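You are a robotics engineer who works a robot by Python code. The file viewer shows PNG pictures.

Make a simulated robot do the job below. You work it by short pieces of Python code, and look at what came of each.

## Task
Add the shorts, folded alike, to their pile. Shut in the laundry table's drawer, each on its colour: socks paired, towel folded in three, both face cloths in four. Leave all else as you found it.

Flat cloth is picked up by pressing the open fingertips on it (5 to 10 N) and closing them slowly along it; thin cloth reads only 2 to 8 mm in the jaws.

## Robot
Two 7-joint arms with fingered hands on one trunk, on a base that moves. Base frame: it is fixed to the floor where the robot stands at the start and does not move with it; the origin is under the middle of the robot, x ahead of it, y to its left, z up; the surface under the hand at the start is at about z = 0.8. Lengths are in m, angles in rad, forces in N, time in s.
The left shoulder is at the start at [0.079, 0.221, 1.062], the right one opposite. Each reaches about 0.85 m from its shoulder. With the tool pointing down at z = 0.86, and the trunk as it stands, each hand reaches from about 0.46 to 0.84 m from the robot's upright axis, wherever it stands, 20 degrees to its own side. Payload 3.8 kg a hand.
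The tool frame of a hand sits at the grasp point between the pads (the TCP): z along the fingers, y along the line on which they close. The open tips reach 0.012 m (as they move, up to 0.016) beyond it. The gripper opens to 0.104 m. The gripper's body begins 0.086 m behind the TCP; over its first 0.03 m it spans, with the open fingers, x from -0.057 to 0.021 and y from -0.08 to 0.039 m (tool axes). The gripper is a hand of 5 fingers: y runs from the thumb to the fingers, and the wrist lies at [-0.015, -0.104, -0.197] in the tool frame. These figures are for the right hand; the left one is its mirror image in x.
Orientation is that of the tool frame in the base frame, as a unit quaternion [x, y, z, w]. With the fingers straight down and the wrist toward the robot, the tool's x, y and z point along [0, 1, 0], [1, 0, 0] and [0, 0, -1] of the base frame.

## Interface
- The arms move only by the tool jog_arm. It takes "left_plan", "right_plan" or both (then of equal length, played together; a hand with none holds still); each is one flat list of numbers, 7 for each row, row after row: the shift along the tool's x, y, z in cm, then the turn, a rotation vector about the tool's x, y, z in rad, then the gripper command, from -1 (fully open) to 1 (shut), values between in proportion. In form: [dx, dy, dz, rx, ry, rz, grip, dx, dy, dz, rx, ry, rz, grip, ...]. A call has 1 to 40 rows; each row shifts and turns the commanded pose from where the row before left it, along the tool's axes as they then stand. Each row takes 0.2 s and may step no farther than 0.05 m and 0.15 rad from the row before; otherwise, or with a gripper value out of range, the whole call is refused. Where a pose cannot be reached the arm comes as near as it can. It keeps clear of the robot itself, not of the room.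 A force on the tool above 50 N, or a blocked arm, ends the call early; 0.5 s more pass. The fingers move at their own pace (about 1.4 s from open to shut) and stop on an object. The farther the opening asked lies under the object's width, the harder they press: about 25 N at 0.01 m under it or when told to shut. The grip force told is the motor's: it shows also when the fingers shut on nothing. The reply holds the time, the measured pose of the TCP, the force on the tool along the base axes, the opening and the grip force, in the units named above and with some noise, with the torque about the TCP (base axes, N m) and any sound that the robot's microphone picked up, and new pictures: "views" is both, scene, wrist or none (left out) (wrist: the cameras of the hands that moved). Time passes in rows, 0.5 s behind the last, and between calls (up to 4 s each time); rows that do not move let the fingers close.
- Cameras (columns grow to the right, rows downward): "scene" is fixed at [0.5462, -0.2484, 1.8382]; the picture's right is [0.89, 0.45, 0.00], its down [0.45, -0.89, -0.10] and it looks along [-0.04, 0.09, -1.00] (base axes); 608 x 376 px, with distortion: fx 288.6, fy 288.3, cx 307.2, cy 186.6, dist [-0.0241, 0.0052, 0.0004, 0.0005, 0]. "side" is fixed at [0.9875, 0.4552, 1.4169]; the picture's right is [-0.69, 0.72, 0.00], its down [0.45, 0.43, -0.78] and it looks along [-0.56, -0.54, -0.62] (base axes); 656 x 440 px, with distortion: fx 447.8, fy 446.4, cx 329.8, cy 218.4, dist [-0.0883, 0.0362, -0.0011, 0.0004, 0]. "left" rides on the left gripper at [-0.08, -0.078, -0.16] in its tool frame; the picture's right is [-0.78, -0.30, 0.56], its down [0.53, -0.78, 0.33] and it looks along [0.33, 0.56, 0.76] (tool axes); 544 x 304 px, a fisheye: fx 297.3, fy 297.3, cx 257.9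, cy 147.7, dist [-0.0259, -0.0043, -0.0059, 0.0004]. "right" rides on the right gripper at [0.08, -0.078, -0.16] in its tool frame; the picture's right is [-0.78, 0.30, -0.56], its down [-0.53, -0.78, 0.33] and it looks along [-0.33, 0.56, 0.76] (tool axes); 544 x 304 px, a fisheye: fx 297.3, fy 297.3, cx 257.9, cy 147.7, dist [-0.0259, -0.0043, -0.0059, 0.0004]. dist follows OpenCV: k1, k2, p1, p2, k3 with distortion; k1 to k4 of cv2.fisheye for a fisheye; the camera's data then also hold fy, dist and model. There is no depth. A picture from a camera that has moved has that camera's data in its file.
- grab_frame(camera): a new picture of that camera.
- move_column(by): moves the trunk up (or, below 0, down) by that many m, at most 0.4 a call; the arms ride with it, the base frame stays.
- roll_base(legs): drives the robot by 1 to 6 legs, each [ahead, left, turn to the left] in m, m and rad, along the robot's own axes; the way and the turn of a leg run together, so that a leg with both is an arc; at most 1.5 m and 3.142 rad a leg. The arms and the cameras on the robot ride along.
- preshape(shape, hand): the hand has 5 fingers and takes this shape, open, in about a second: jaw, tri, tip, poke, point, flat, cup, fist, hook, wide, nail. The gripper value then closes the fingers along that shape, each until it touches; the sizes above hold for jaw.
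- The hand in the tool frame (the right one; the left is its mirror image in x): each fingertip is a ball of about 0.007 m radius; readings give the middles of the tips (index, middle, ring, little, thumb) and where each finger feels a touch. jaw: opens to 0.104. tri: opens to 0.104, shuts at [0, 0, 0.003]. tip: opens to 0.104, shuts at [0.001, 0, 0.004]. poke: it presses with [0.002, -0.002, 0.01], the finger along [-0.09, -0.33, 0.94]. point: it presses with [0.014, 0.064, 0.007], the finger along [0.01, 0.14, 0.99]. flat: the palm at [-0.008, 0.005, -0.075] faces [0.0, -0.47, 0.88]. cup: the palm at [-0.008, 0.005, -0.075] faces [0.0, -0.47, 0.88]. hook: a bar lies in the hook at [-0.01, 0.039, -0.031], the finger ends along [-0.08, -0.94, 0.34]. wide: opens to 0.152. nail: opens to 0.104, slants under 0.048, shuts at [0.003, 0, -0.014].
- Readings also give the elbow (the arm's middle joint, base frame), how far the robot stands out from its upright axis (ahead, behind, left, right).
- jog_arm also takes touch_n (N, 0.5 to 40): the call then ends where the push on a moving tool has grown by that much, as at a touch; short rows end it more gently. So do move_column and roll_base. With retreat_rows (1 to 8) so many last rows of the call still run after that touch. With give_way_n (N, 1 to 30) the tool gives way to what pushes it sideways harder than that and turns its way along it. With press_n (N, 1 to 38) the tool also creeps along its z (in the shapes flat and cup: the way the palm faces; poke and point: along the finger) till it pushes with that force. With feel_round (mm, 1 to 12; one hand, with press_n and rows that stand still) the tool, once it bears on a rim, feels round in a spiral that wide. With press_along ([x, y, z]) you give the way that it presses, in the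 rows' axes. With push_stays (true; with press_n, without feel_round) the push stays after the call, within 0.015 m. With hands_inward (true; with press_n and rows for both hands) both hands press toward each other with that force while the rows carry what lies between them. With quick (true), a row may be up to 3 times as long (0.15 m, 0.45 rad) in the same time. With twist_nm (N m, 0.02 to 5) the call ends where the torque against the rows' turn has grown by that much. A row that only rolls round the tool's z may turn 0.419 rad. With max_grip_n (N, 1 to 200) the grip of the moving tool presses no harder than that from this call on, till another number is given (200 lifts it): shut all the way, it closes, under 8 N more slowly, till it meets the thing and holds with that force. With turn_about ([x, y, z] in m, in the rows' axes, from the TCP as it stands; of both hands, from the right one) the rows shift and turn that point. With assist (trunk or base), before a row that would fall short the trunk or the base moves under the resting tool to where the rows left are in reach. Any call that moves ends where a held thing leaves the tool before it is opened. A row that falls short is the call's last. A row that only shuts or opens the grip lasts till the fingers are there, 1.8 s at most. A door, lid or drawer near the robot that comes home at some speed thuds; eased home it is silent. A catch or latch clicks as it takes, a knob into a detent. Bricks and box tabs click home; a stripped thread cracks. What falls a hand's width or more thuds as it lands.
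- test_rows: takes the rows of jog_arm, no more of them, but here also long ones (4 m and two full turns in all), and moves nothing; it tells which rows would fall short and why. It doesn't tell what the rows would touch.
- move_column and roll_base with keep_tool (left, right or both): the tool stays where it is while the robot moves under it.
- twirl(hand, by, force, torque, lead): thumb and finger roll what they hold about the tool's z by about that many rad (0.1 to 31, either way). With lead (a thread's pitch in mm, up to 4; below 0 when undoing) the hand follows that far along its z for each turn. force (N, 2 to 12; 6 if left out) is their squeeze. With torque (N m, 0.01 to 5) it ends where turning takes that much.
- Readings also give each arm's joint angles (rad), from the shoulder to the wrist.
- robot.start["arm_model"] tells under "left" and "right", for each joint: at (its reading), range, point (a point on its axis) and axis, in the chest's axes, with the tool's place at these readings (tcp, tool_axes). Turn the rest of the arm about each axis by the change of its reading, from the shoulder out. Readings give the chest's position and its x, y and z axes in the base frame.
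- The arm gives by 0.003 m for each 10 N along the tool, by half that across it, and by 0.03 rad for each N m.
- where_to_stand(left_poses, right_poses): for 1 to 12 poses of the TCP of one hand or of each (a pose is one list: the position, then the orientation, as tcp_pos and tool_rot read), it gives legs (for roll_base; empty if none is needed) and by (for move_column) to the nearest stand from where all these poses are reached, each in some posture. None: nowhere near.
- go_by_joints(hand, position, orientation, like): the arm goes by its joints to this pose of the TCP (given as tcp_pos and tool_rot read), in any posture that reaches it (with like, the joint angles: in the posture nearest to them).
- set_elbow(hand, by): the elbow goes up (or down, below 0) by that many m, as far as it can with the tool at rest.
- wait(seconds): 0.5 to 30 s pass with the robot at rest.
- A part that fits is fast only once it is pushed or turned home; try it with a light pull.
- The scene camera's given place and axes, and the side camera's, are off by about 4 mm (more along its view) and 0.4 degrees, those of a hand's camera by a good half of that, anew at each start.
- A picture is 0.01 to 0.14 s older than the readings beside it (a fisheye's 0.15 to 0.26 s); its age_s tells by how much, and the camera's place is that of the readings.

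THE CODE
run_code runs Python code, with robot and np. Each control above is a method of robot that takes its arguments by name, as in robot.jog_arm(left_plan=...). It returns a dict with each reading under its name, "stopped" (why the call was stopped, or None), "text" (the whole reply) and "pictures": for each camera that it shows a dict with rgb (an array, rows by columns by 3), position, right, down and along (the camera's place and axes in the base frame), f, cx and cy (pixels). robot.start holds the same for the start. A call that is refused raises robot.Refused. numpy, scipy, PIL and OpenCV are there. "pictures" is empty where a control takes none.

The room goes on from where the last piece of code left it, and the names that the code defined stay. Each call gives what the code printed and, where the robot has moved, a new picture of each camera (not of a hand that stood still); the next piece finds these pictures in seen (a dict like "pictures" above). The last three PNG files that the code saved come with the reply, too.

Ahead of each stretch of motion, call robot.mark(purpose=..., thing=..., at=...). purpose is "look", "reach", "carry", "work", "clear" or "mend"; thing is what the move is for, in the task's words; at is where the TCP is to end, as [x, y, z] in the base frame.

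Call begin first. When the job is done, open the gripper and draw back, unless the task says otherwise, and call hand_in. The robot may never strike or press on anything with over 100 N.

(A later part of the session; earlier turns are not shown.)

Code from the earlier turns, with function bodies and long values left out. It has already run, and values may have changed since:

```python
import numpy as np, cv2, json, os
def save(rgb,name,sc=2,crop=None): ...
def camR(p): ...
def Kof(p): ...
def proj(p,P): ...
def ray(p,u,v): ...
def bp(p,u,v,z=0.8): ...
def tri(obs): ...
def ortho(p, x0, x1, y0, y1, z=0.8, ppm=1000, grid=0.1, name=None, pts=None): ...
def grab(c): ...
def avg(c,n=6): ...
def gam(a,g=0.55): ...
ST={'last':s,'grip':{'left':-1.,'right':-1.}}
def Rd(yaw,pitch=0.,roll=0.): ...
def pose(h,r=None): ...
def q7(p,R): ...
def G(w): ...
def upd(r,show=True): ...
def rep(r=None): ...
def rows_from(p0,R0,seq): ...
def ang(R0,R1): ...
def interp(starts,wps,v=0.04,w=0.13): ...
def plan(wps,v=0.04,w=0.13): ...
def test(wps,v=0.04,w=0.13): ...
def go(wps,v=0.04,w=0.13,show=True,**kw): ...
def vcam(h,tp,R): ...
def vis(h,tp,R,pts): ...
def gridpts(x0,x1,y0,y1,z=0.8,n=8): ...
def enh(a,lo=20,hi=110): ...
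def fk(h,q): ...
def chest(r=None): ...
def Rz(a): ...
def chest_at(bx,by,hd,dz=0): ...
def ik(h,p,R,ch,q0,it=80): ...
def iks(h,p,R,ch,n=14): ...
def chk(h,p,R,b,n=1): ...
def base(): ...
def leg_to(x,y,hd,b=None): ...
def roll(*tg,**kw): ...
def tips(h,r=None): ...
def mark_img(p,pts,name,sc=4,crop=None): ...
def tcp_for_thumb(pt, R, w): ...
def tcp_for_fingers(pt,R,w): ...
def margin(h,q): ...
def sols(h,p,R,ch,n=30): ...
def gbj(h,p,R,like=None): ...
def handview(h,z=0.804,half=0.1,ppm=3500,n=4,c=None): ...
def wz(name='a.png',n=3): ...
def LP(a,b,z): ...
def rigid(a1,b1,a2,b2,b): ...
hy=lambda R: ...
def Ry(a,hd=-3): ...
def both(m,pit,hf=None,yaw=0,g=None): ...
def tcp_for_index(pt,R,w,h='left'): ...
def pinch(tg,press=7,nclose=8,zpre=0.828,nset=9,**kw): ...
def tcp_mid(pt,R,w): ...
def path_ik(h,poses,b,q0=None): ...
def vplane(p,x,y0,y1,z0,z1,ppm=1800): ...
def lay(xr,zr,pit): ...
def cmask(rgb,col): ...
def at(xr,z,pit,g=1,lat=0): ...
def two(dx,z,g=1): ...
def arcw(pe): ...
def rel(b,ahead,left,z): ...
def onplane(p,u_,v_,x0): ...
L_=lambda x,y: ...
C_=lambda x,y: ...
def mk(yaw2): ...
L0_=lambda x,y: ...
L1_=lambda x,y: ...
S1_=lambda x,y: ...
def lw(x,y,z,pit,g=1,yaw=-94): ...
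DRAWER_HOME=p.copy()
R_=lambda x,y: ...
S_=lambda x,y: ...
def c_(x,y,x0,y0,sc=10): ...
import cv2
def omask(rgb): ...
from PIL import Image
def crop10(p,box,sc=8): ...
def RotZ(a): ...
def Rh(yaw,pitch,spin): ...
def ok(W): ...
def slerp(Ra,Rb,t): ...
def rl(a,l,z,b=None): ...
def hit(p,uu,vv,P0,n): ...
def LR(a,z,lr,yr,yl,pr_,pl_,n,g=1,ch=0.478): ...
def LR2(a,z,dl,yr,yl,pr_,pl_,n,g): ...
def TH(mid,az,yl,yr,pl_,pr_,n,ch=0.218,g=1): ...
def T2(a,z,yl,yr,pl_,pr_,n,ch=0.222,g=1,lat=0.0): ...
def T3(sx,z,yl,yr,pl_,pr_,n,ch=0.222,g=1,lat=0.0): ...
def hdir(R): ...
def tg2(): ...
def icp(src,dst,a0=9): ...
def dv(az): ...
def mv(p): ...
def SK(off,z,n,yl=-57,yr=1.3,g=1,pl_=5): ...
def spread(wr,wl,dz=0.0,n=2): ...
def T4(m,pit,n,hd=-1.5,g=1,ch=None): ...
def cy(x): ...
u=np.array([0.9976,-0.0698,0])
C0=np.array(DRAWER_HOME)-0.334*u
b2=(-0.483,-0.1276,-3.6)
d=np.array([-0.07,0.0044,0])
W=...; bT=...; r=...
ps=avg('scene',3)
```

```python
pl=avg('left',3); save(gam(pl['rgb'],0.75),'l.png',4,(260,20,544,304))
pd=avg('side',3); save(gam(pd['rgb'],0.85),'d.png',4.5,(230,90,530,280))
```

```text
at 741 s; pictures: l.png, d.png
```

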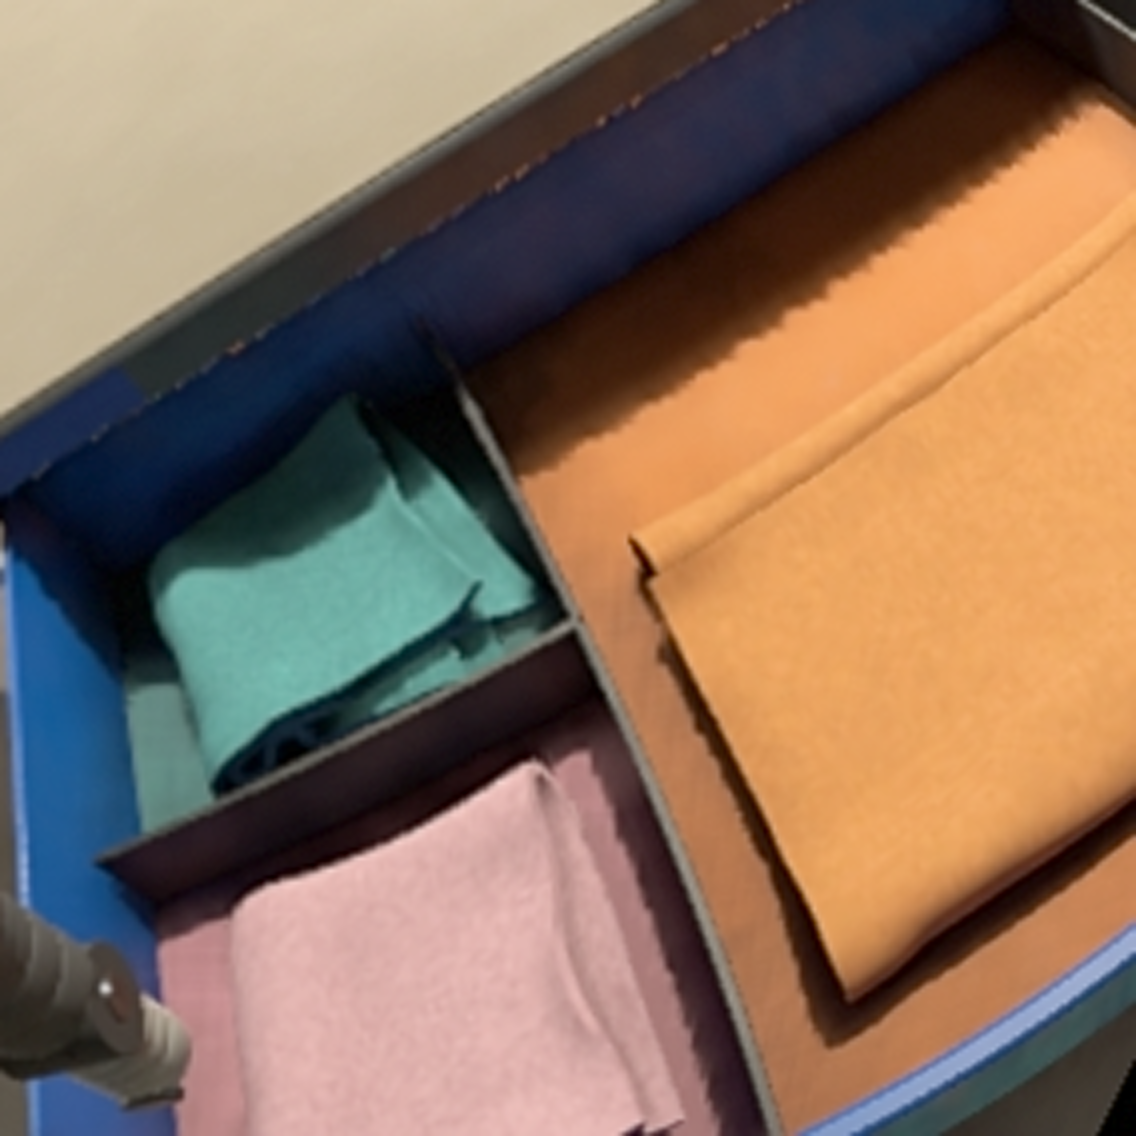

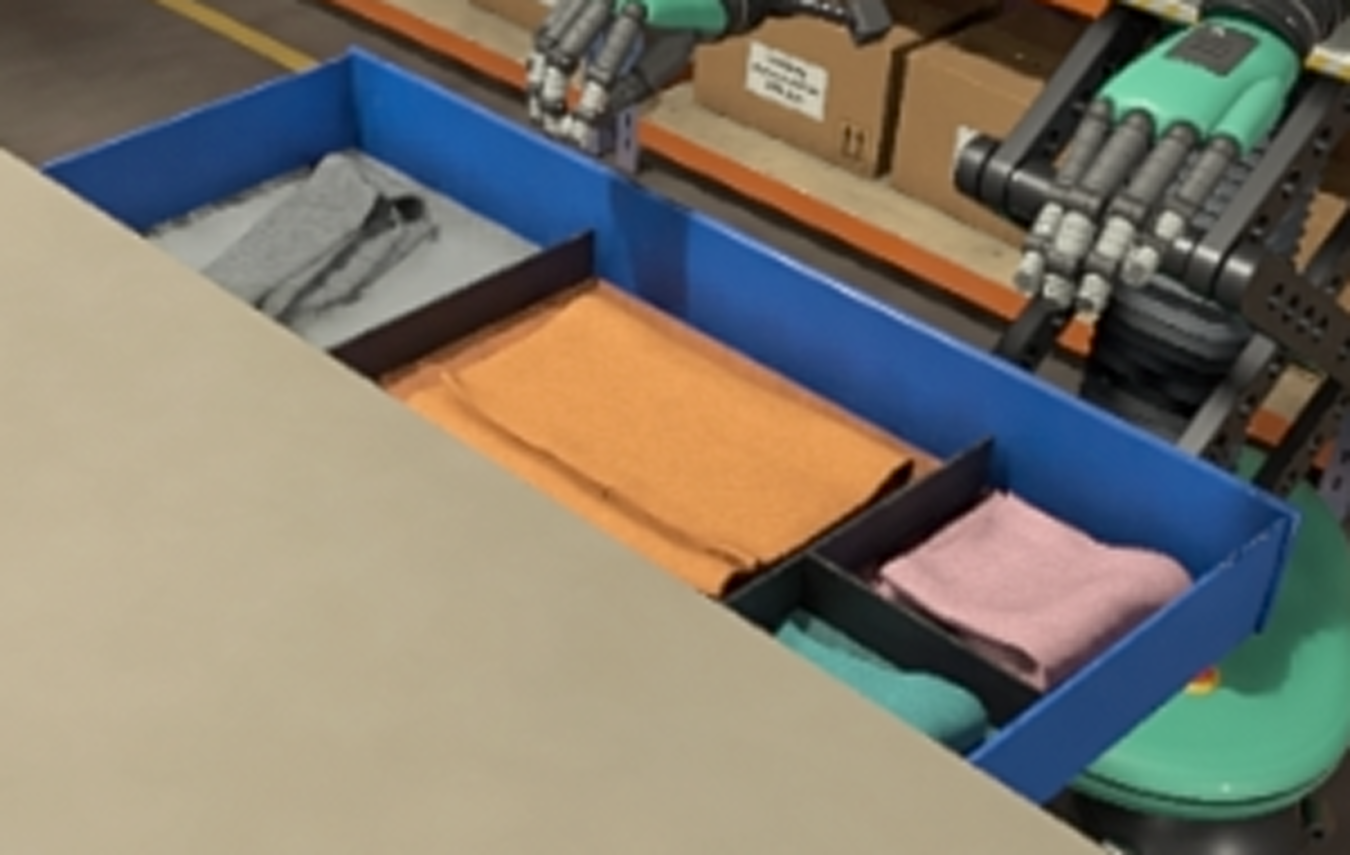

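```python
H=np.array(DRAWER_HOME); Rp=Rd(-4,60)
W1=[{'right':((0.0,-0.352,0.82),Rd(-4,57),1),'n':3},{'right':((-0.036,-0.36,0.792),Rp,1),'n':2},{'right':((-0.042,-0.361,0.745),Rp,1),'n':2},{'right':((-0.034,-0.361,0.724),Rp,1),'n':1},{'right':(H-0.345*u,Rp,1),'n':1}]
W2=[{'right':(H-s*u,Rp,1),'n':n} for s,n in((0.325,4),(0.305,2),(0.275,2),(0.115,8),(0.07,3),(0.045,3),(0.032,3))]
if ok(W1+W2):
    robot.mark(purpose='work',thing='drawer',at=[float(v) for v in H.round(3)])
    r=go(W1+W2)
ps=avg('scene',3); ortho(ps,0.15,0.45,-0.75,0.25,z=0.765,ppm=1300,name='o.png')
```

```text
t 748.2 stopped: None base [-0.4771, -0.1286, -0.061] chest [-0.4416, -0.1322, 1.0714]
  left [0.1224 0.0635 0.8986] yaw 0.1 z [ 0.34 -0.   -0.94] F [-0.1, -0.4, 1.1] w 0.1036 gf 0.0 elb [-0.2432, 0.3404, 1.0382]
  right [ 0.2865 -0.3812  0.7237] yaw -4.3 z [ 0.86 -0.06 -0.5 ] F [-4.8, -0.2, -1.2] w 0.0 gf 20.0 elb [-0.1876, -0.4765, 0.9212]
   | right_touch: [-, [-0.013, 0.0211, 0.0012], -, -, -]
   | right joints allow a turn about the tool's z of: [5.061, -1.92]
at 748 s; pictures: scene, right, side, o.png
```

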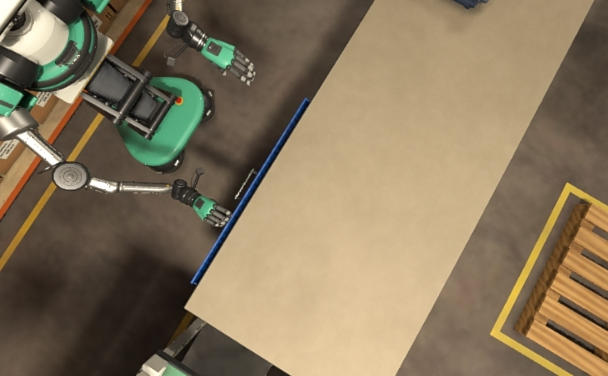

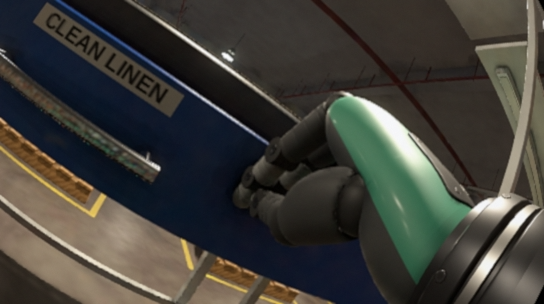

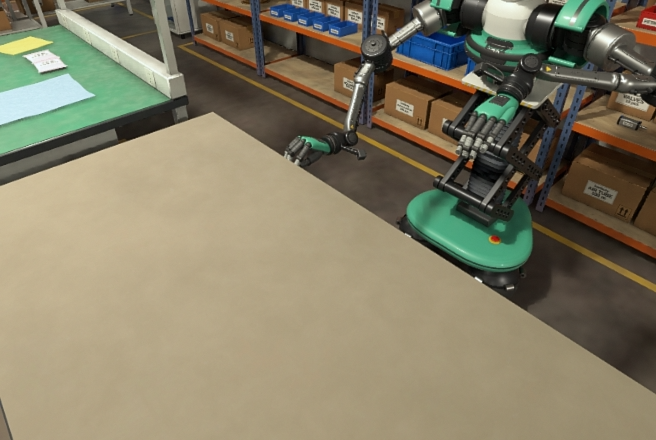

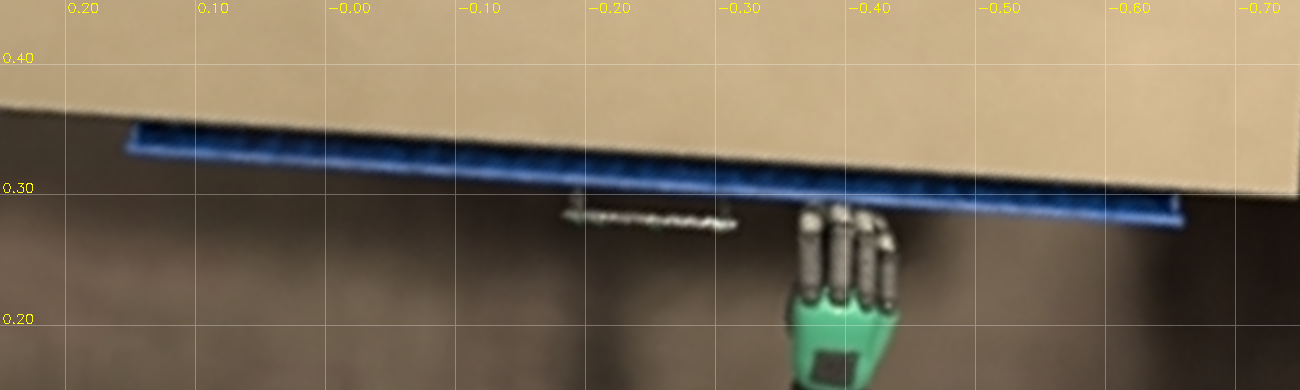

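```python
W=[{'right':(H-0.014*u,Rp,1),'n':6},{'right':(H+0.007*u,Rp,1),'n':16}]
if ok(W): r=go(W,touch_n=8)
ps=avg('scene',3); ortho(ps,0.15,0.45,-0.75,0.25,z=0.711,ppm=1300,name='o.png',pts=[(0.3075+0.005,-0.183),(0.3075-0.005,-0.324)])
```

```text
t 753.4 stopped: stopped in row 22 (right hand): the force on the tool changed by as much as was asked; the commanded pose now lies on the row's line, as far along as the tool got base [-0.4771, -0.1286, -0.061] chest [-0.442, -0.1321, 1.0714]
  left [0.1221 0.0635 0.8989] yaw 0.1 z [ 0.34 -0.   -0.94] F [0.2, 0.3, -0.2] w 0.1036 gf 0.2 elb [-0.2432, 0.3404, 1.0382]
  right [ 0.3228 -0.3875  0.721 ] yaw -4.3 z [ 0.86 -0.06 -0.5 ] F [-7.4, 0.0, 0.6] w 0.0 gf 20.1 elb [-0.1703, -0.4189, 0.9149]
   | right_touch: [-, [-0.0139, 0.0203, 0.001], -, -, -]
   | right joints allow a turn about the tool's z of: [1.047, -0.873]
   | heard: thud
   | stopped in row 22 (right hand): the force on the tool changed by as much as was asked; the commanded pose now lies on the row's line, as far along as the tool got
at 753 s; pictures: scene, right, side, o.png
```

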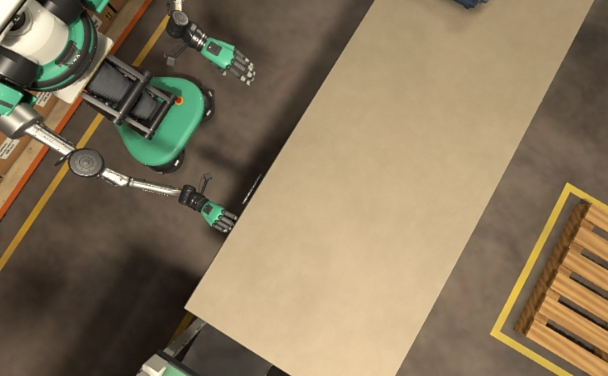

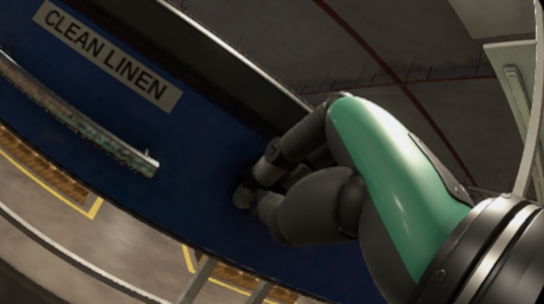

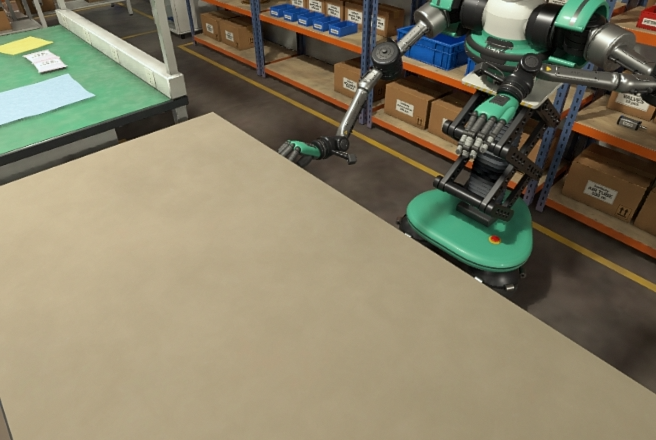

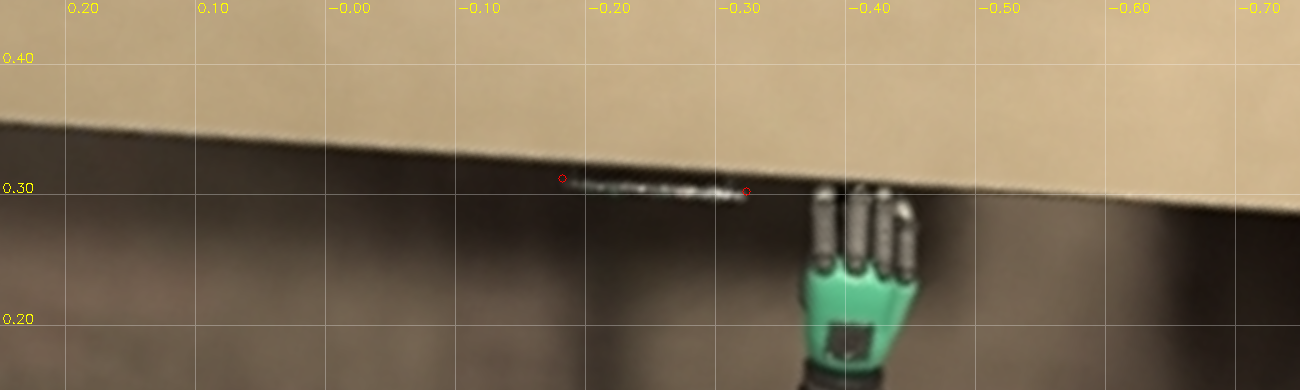

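```python
robot.mark(purpose='clear',thing='drawer',at=[0.13,-0.36,0.86])
W=[{'right':(H-0.04*u,Rp,1),'n':2},{'right':((0.20,-0.372,0.775),Rd(-4,50),0),'n':3},{'right':((0.13,-0.355,0.86),Rd(-4,32),-1),'n':4}]
if ok(W): r=go(W)
ps=avg('scene',4); p0=robot.start['pictures']['scene']
a=ortho(p0,0.22,0.42,-0.75,0.25,z=0.711,ppm=1300); b_=ortho(ps,0.22,0.42,-0.75,0.25,z=0.711,ppm=1300)
Image.fromarray(gam(np.vstack([a,b_]),0.7)).save('o.png')
Image.fromarray(np.vstack([cv2.resize(p0['rgb'],None,fx=1.6,fy=1.6,interpolation=cv2.INTER_CUBIC),cv2.resize(np.asarray(ps['rgb']).astype(np.uint8),None,fx=1.6,fy=1.6,interpolation=cv2.INTER_CUBIC)])).save('c.png')
```

```text
t 755.6 stopped: None base [-0.4771, -0.1286, -0.061] chest [-0.4415, -0.1322, 1.0719]
  left [0.1227 0.0635 0.8984] yaw 0.1 z [ 0.34 -0.   -0.94] F [0.0, 0.7, 1.2] w 0.1036 gf 0.0 elb [-0.2432, 0.3404, 1.0382]
  right [ 0.1329 -0.3558  0.8598] yaw -3.7 z [ 0.53 -0.04 -0.84] F [0.2, 0.5, 0.7] w 0.0571 gf 0.0 elb [-0.2707, -0.6044, 1.0299]
   | right joints allow a turn about the tool's z of: [1.92, -0.873]
at 756 s; pictures: scene, right, side, o.png, c.png
```

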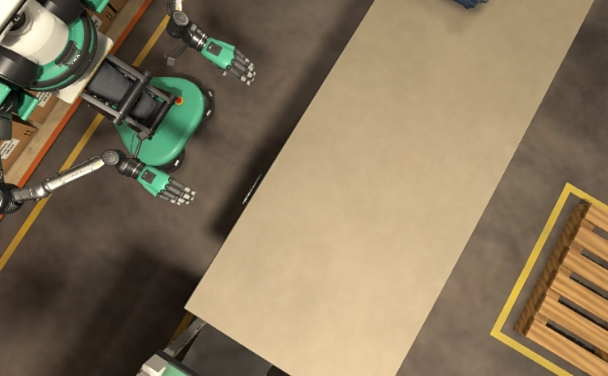

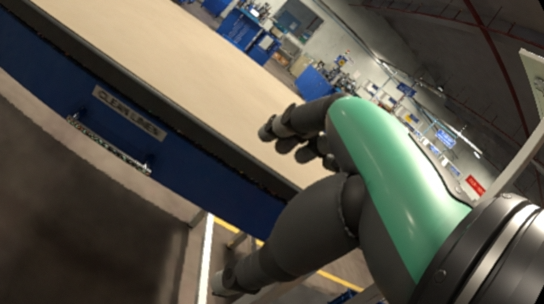

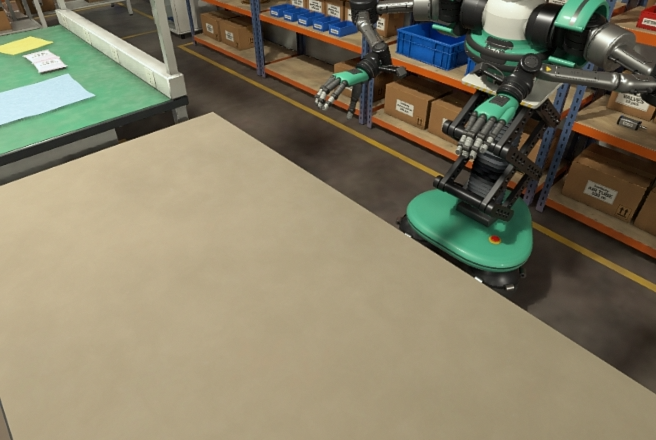

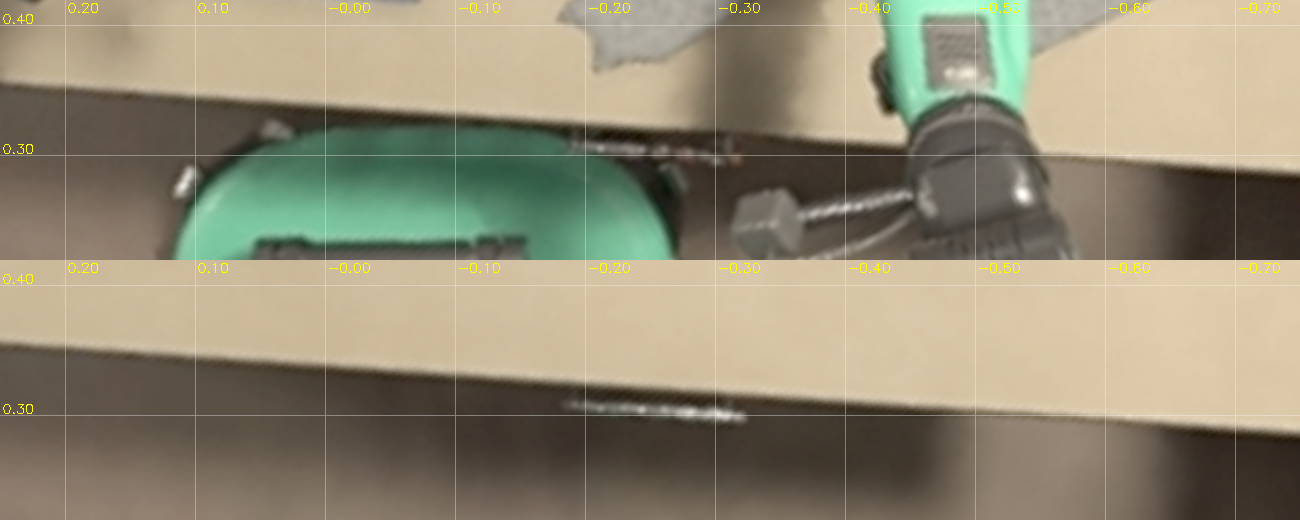

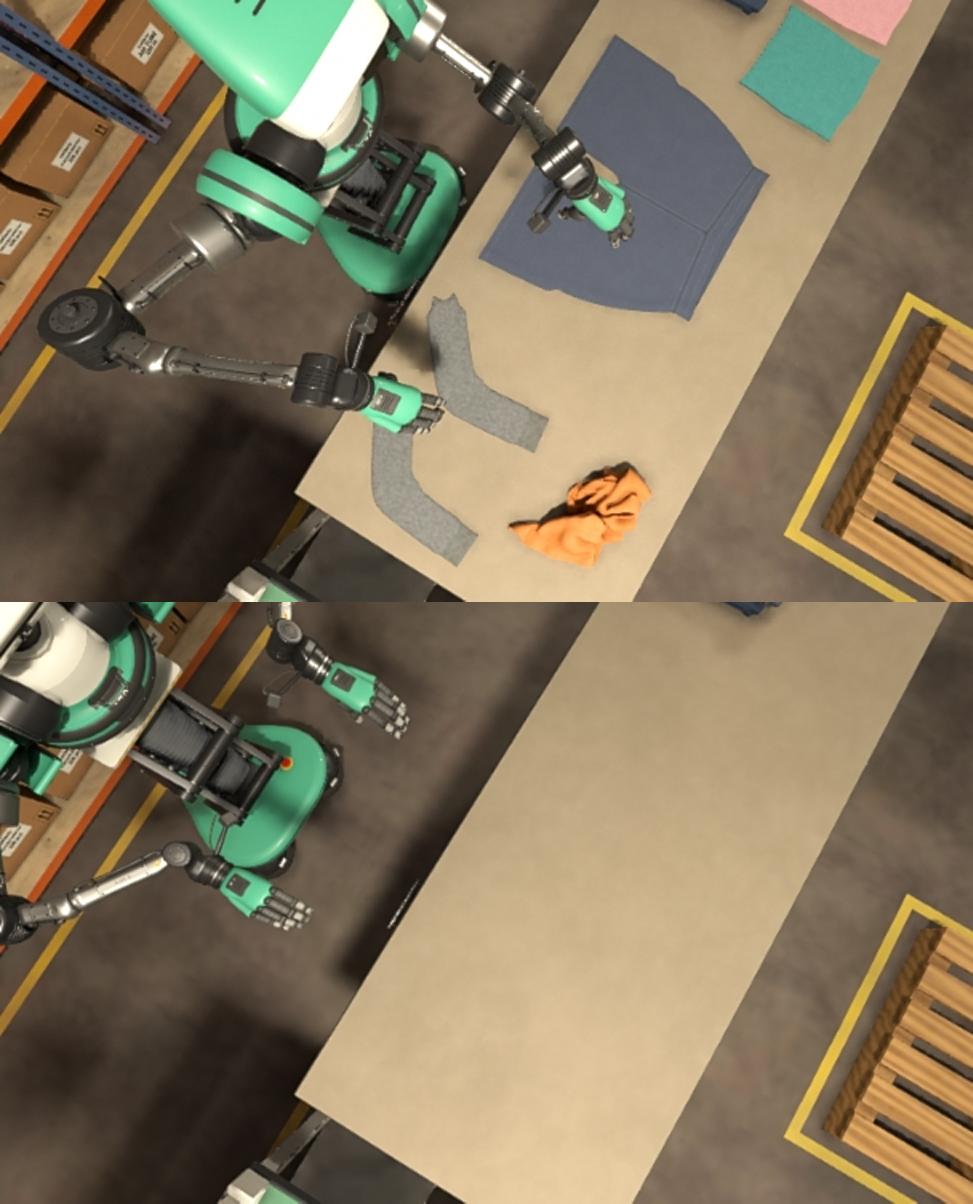

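```python
pr=avg('right',3); pl=avg('left',3)
for p in (pr,pl,ps): print(proj(p,np.array([[0.65,0.9,0.85],[0.5,0.75,0.83]])).round(0))
save(gam(pr['rgb'],0.8),'r.png',2.2); save(gam(pl['rgb'],0.8),'l.png',2.2)
a=cv2.resize(p0['rgb'][0:40,410:520],None,fx=8,fy=8,interpolation=cv2.INTER_CUBIC); b_=cv2.resize(np.asarray(ps['rgb']).astype(np.uint8)[0:40,410:520],None,fx=8,fy=8,interpolation=cv2.INTER_CUBIC)
Image.fromarray(gam(np.vstack([a,b_]),0.7)).save('c.png')
```

```text
[[-10000. -10000.]
 [-10000. -10000.]]
[[ 74. 198.]
 [ 83. 217.]]
[[468. -42.]
 [414. -23.]]
at 759 s; pictures: r.png, l.png, c.png
```

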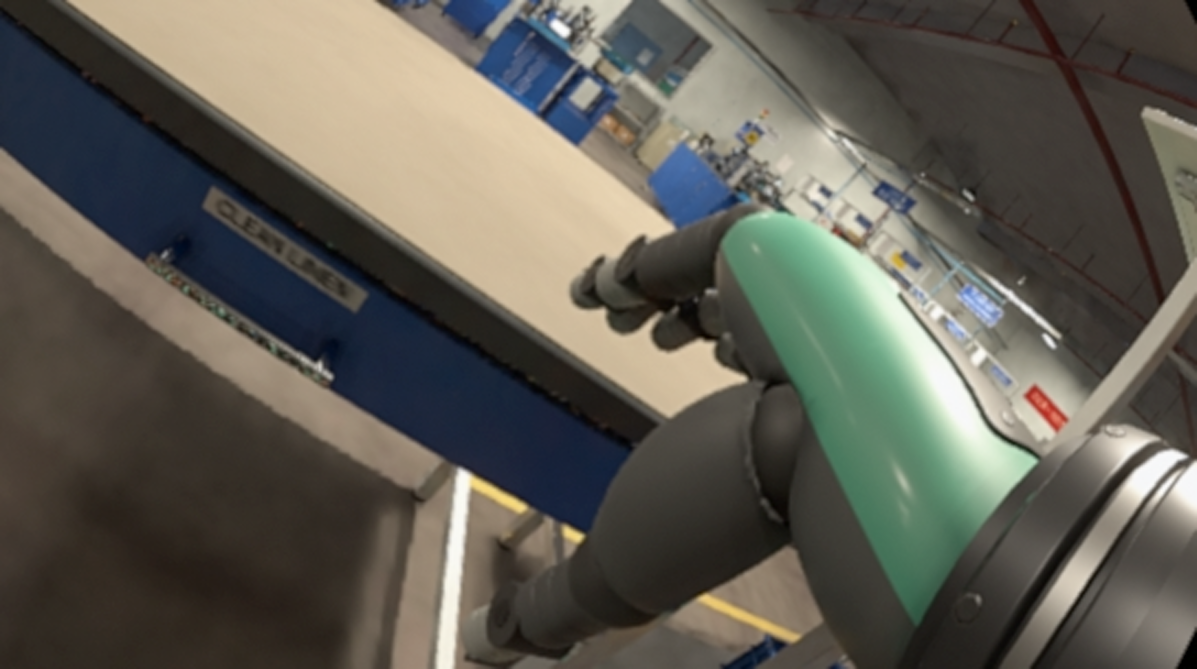

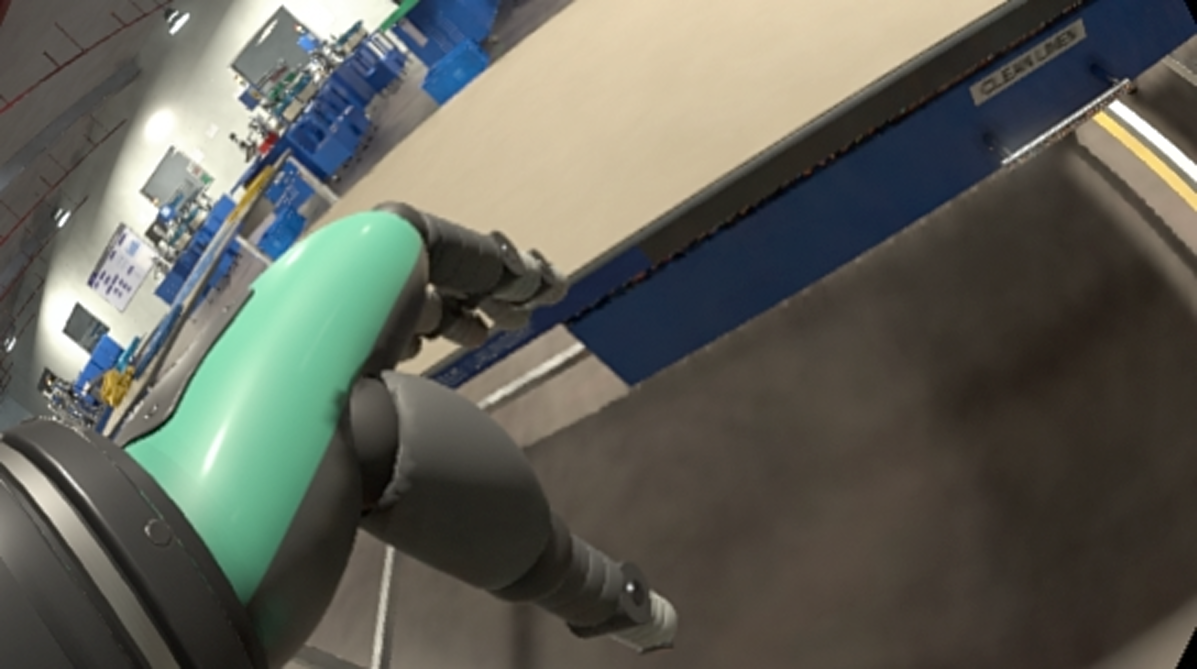

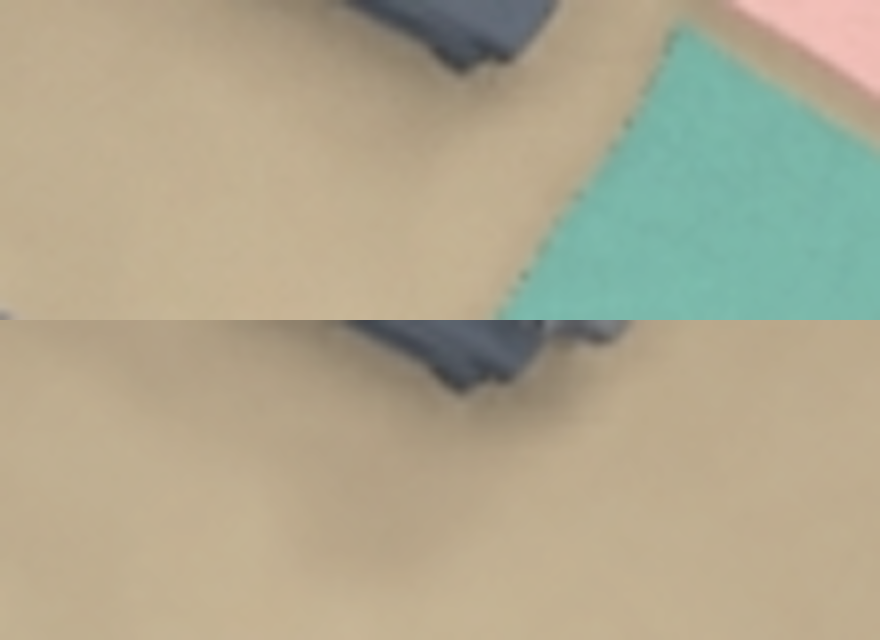

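Request:
hand_in()

```text
Handed in.
```

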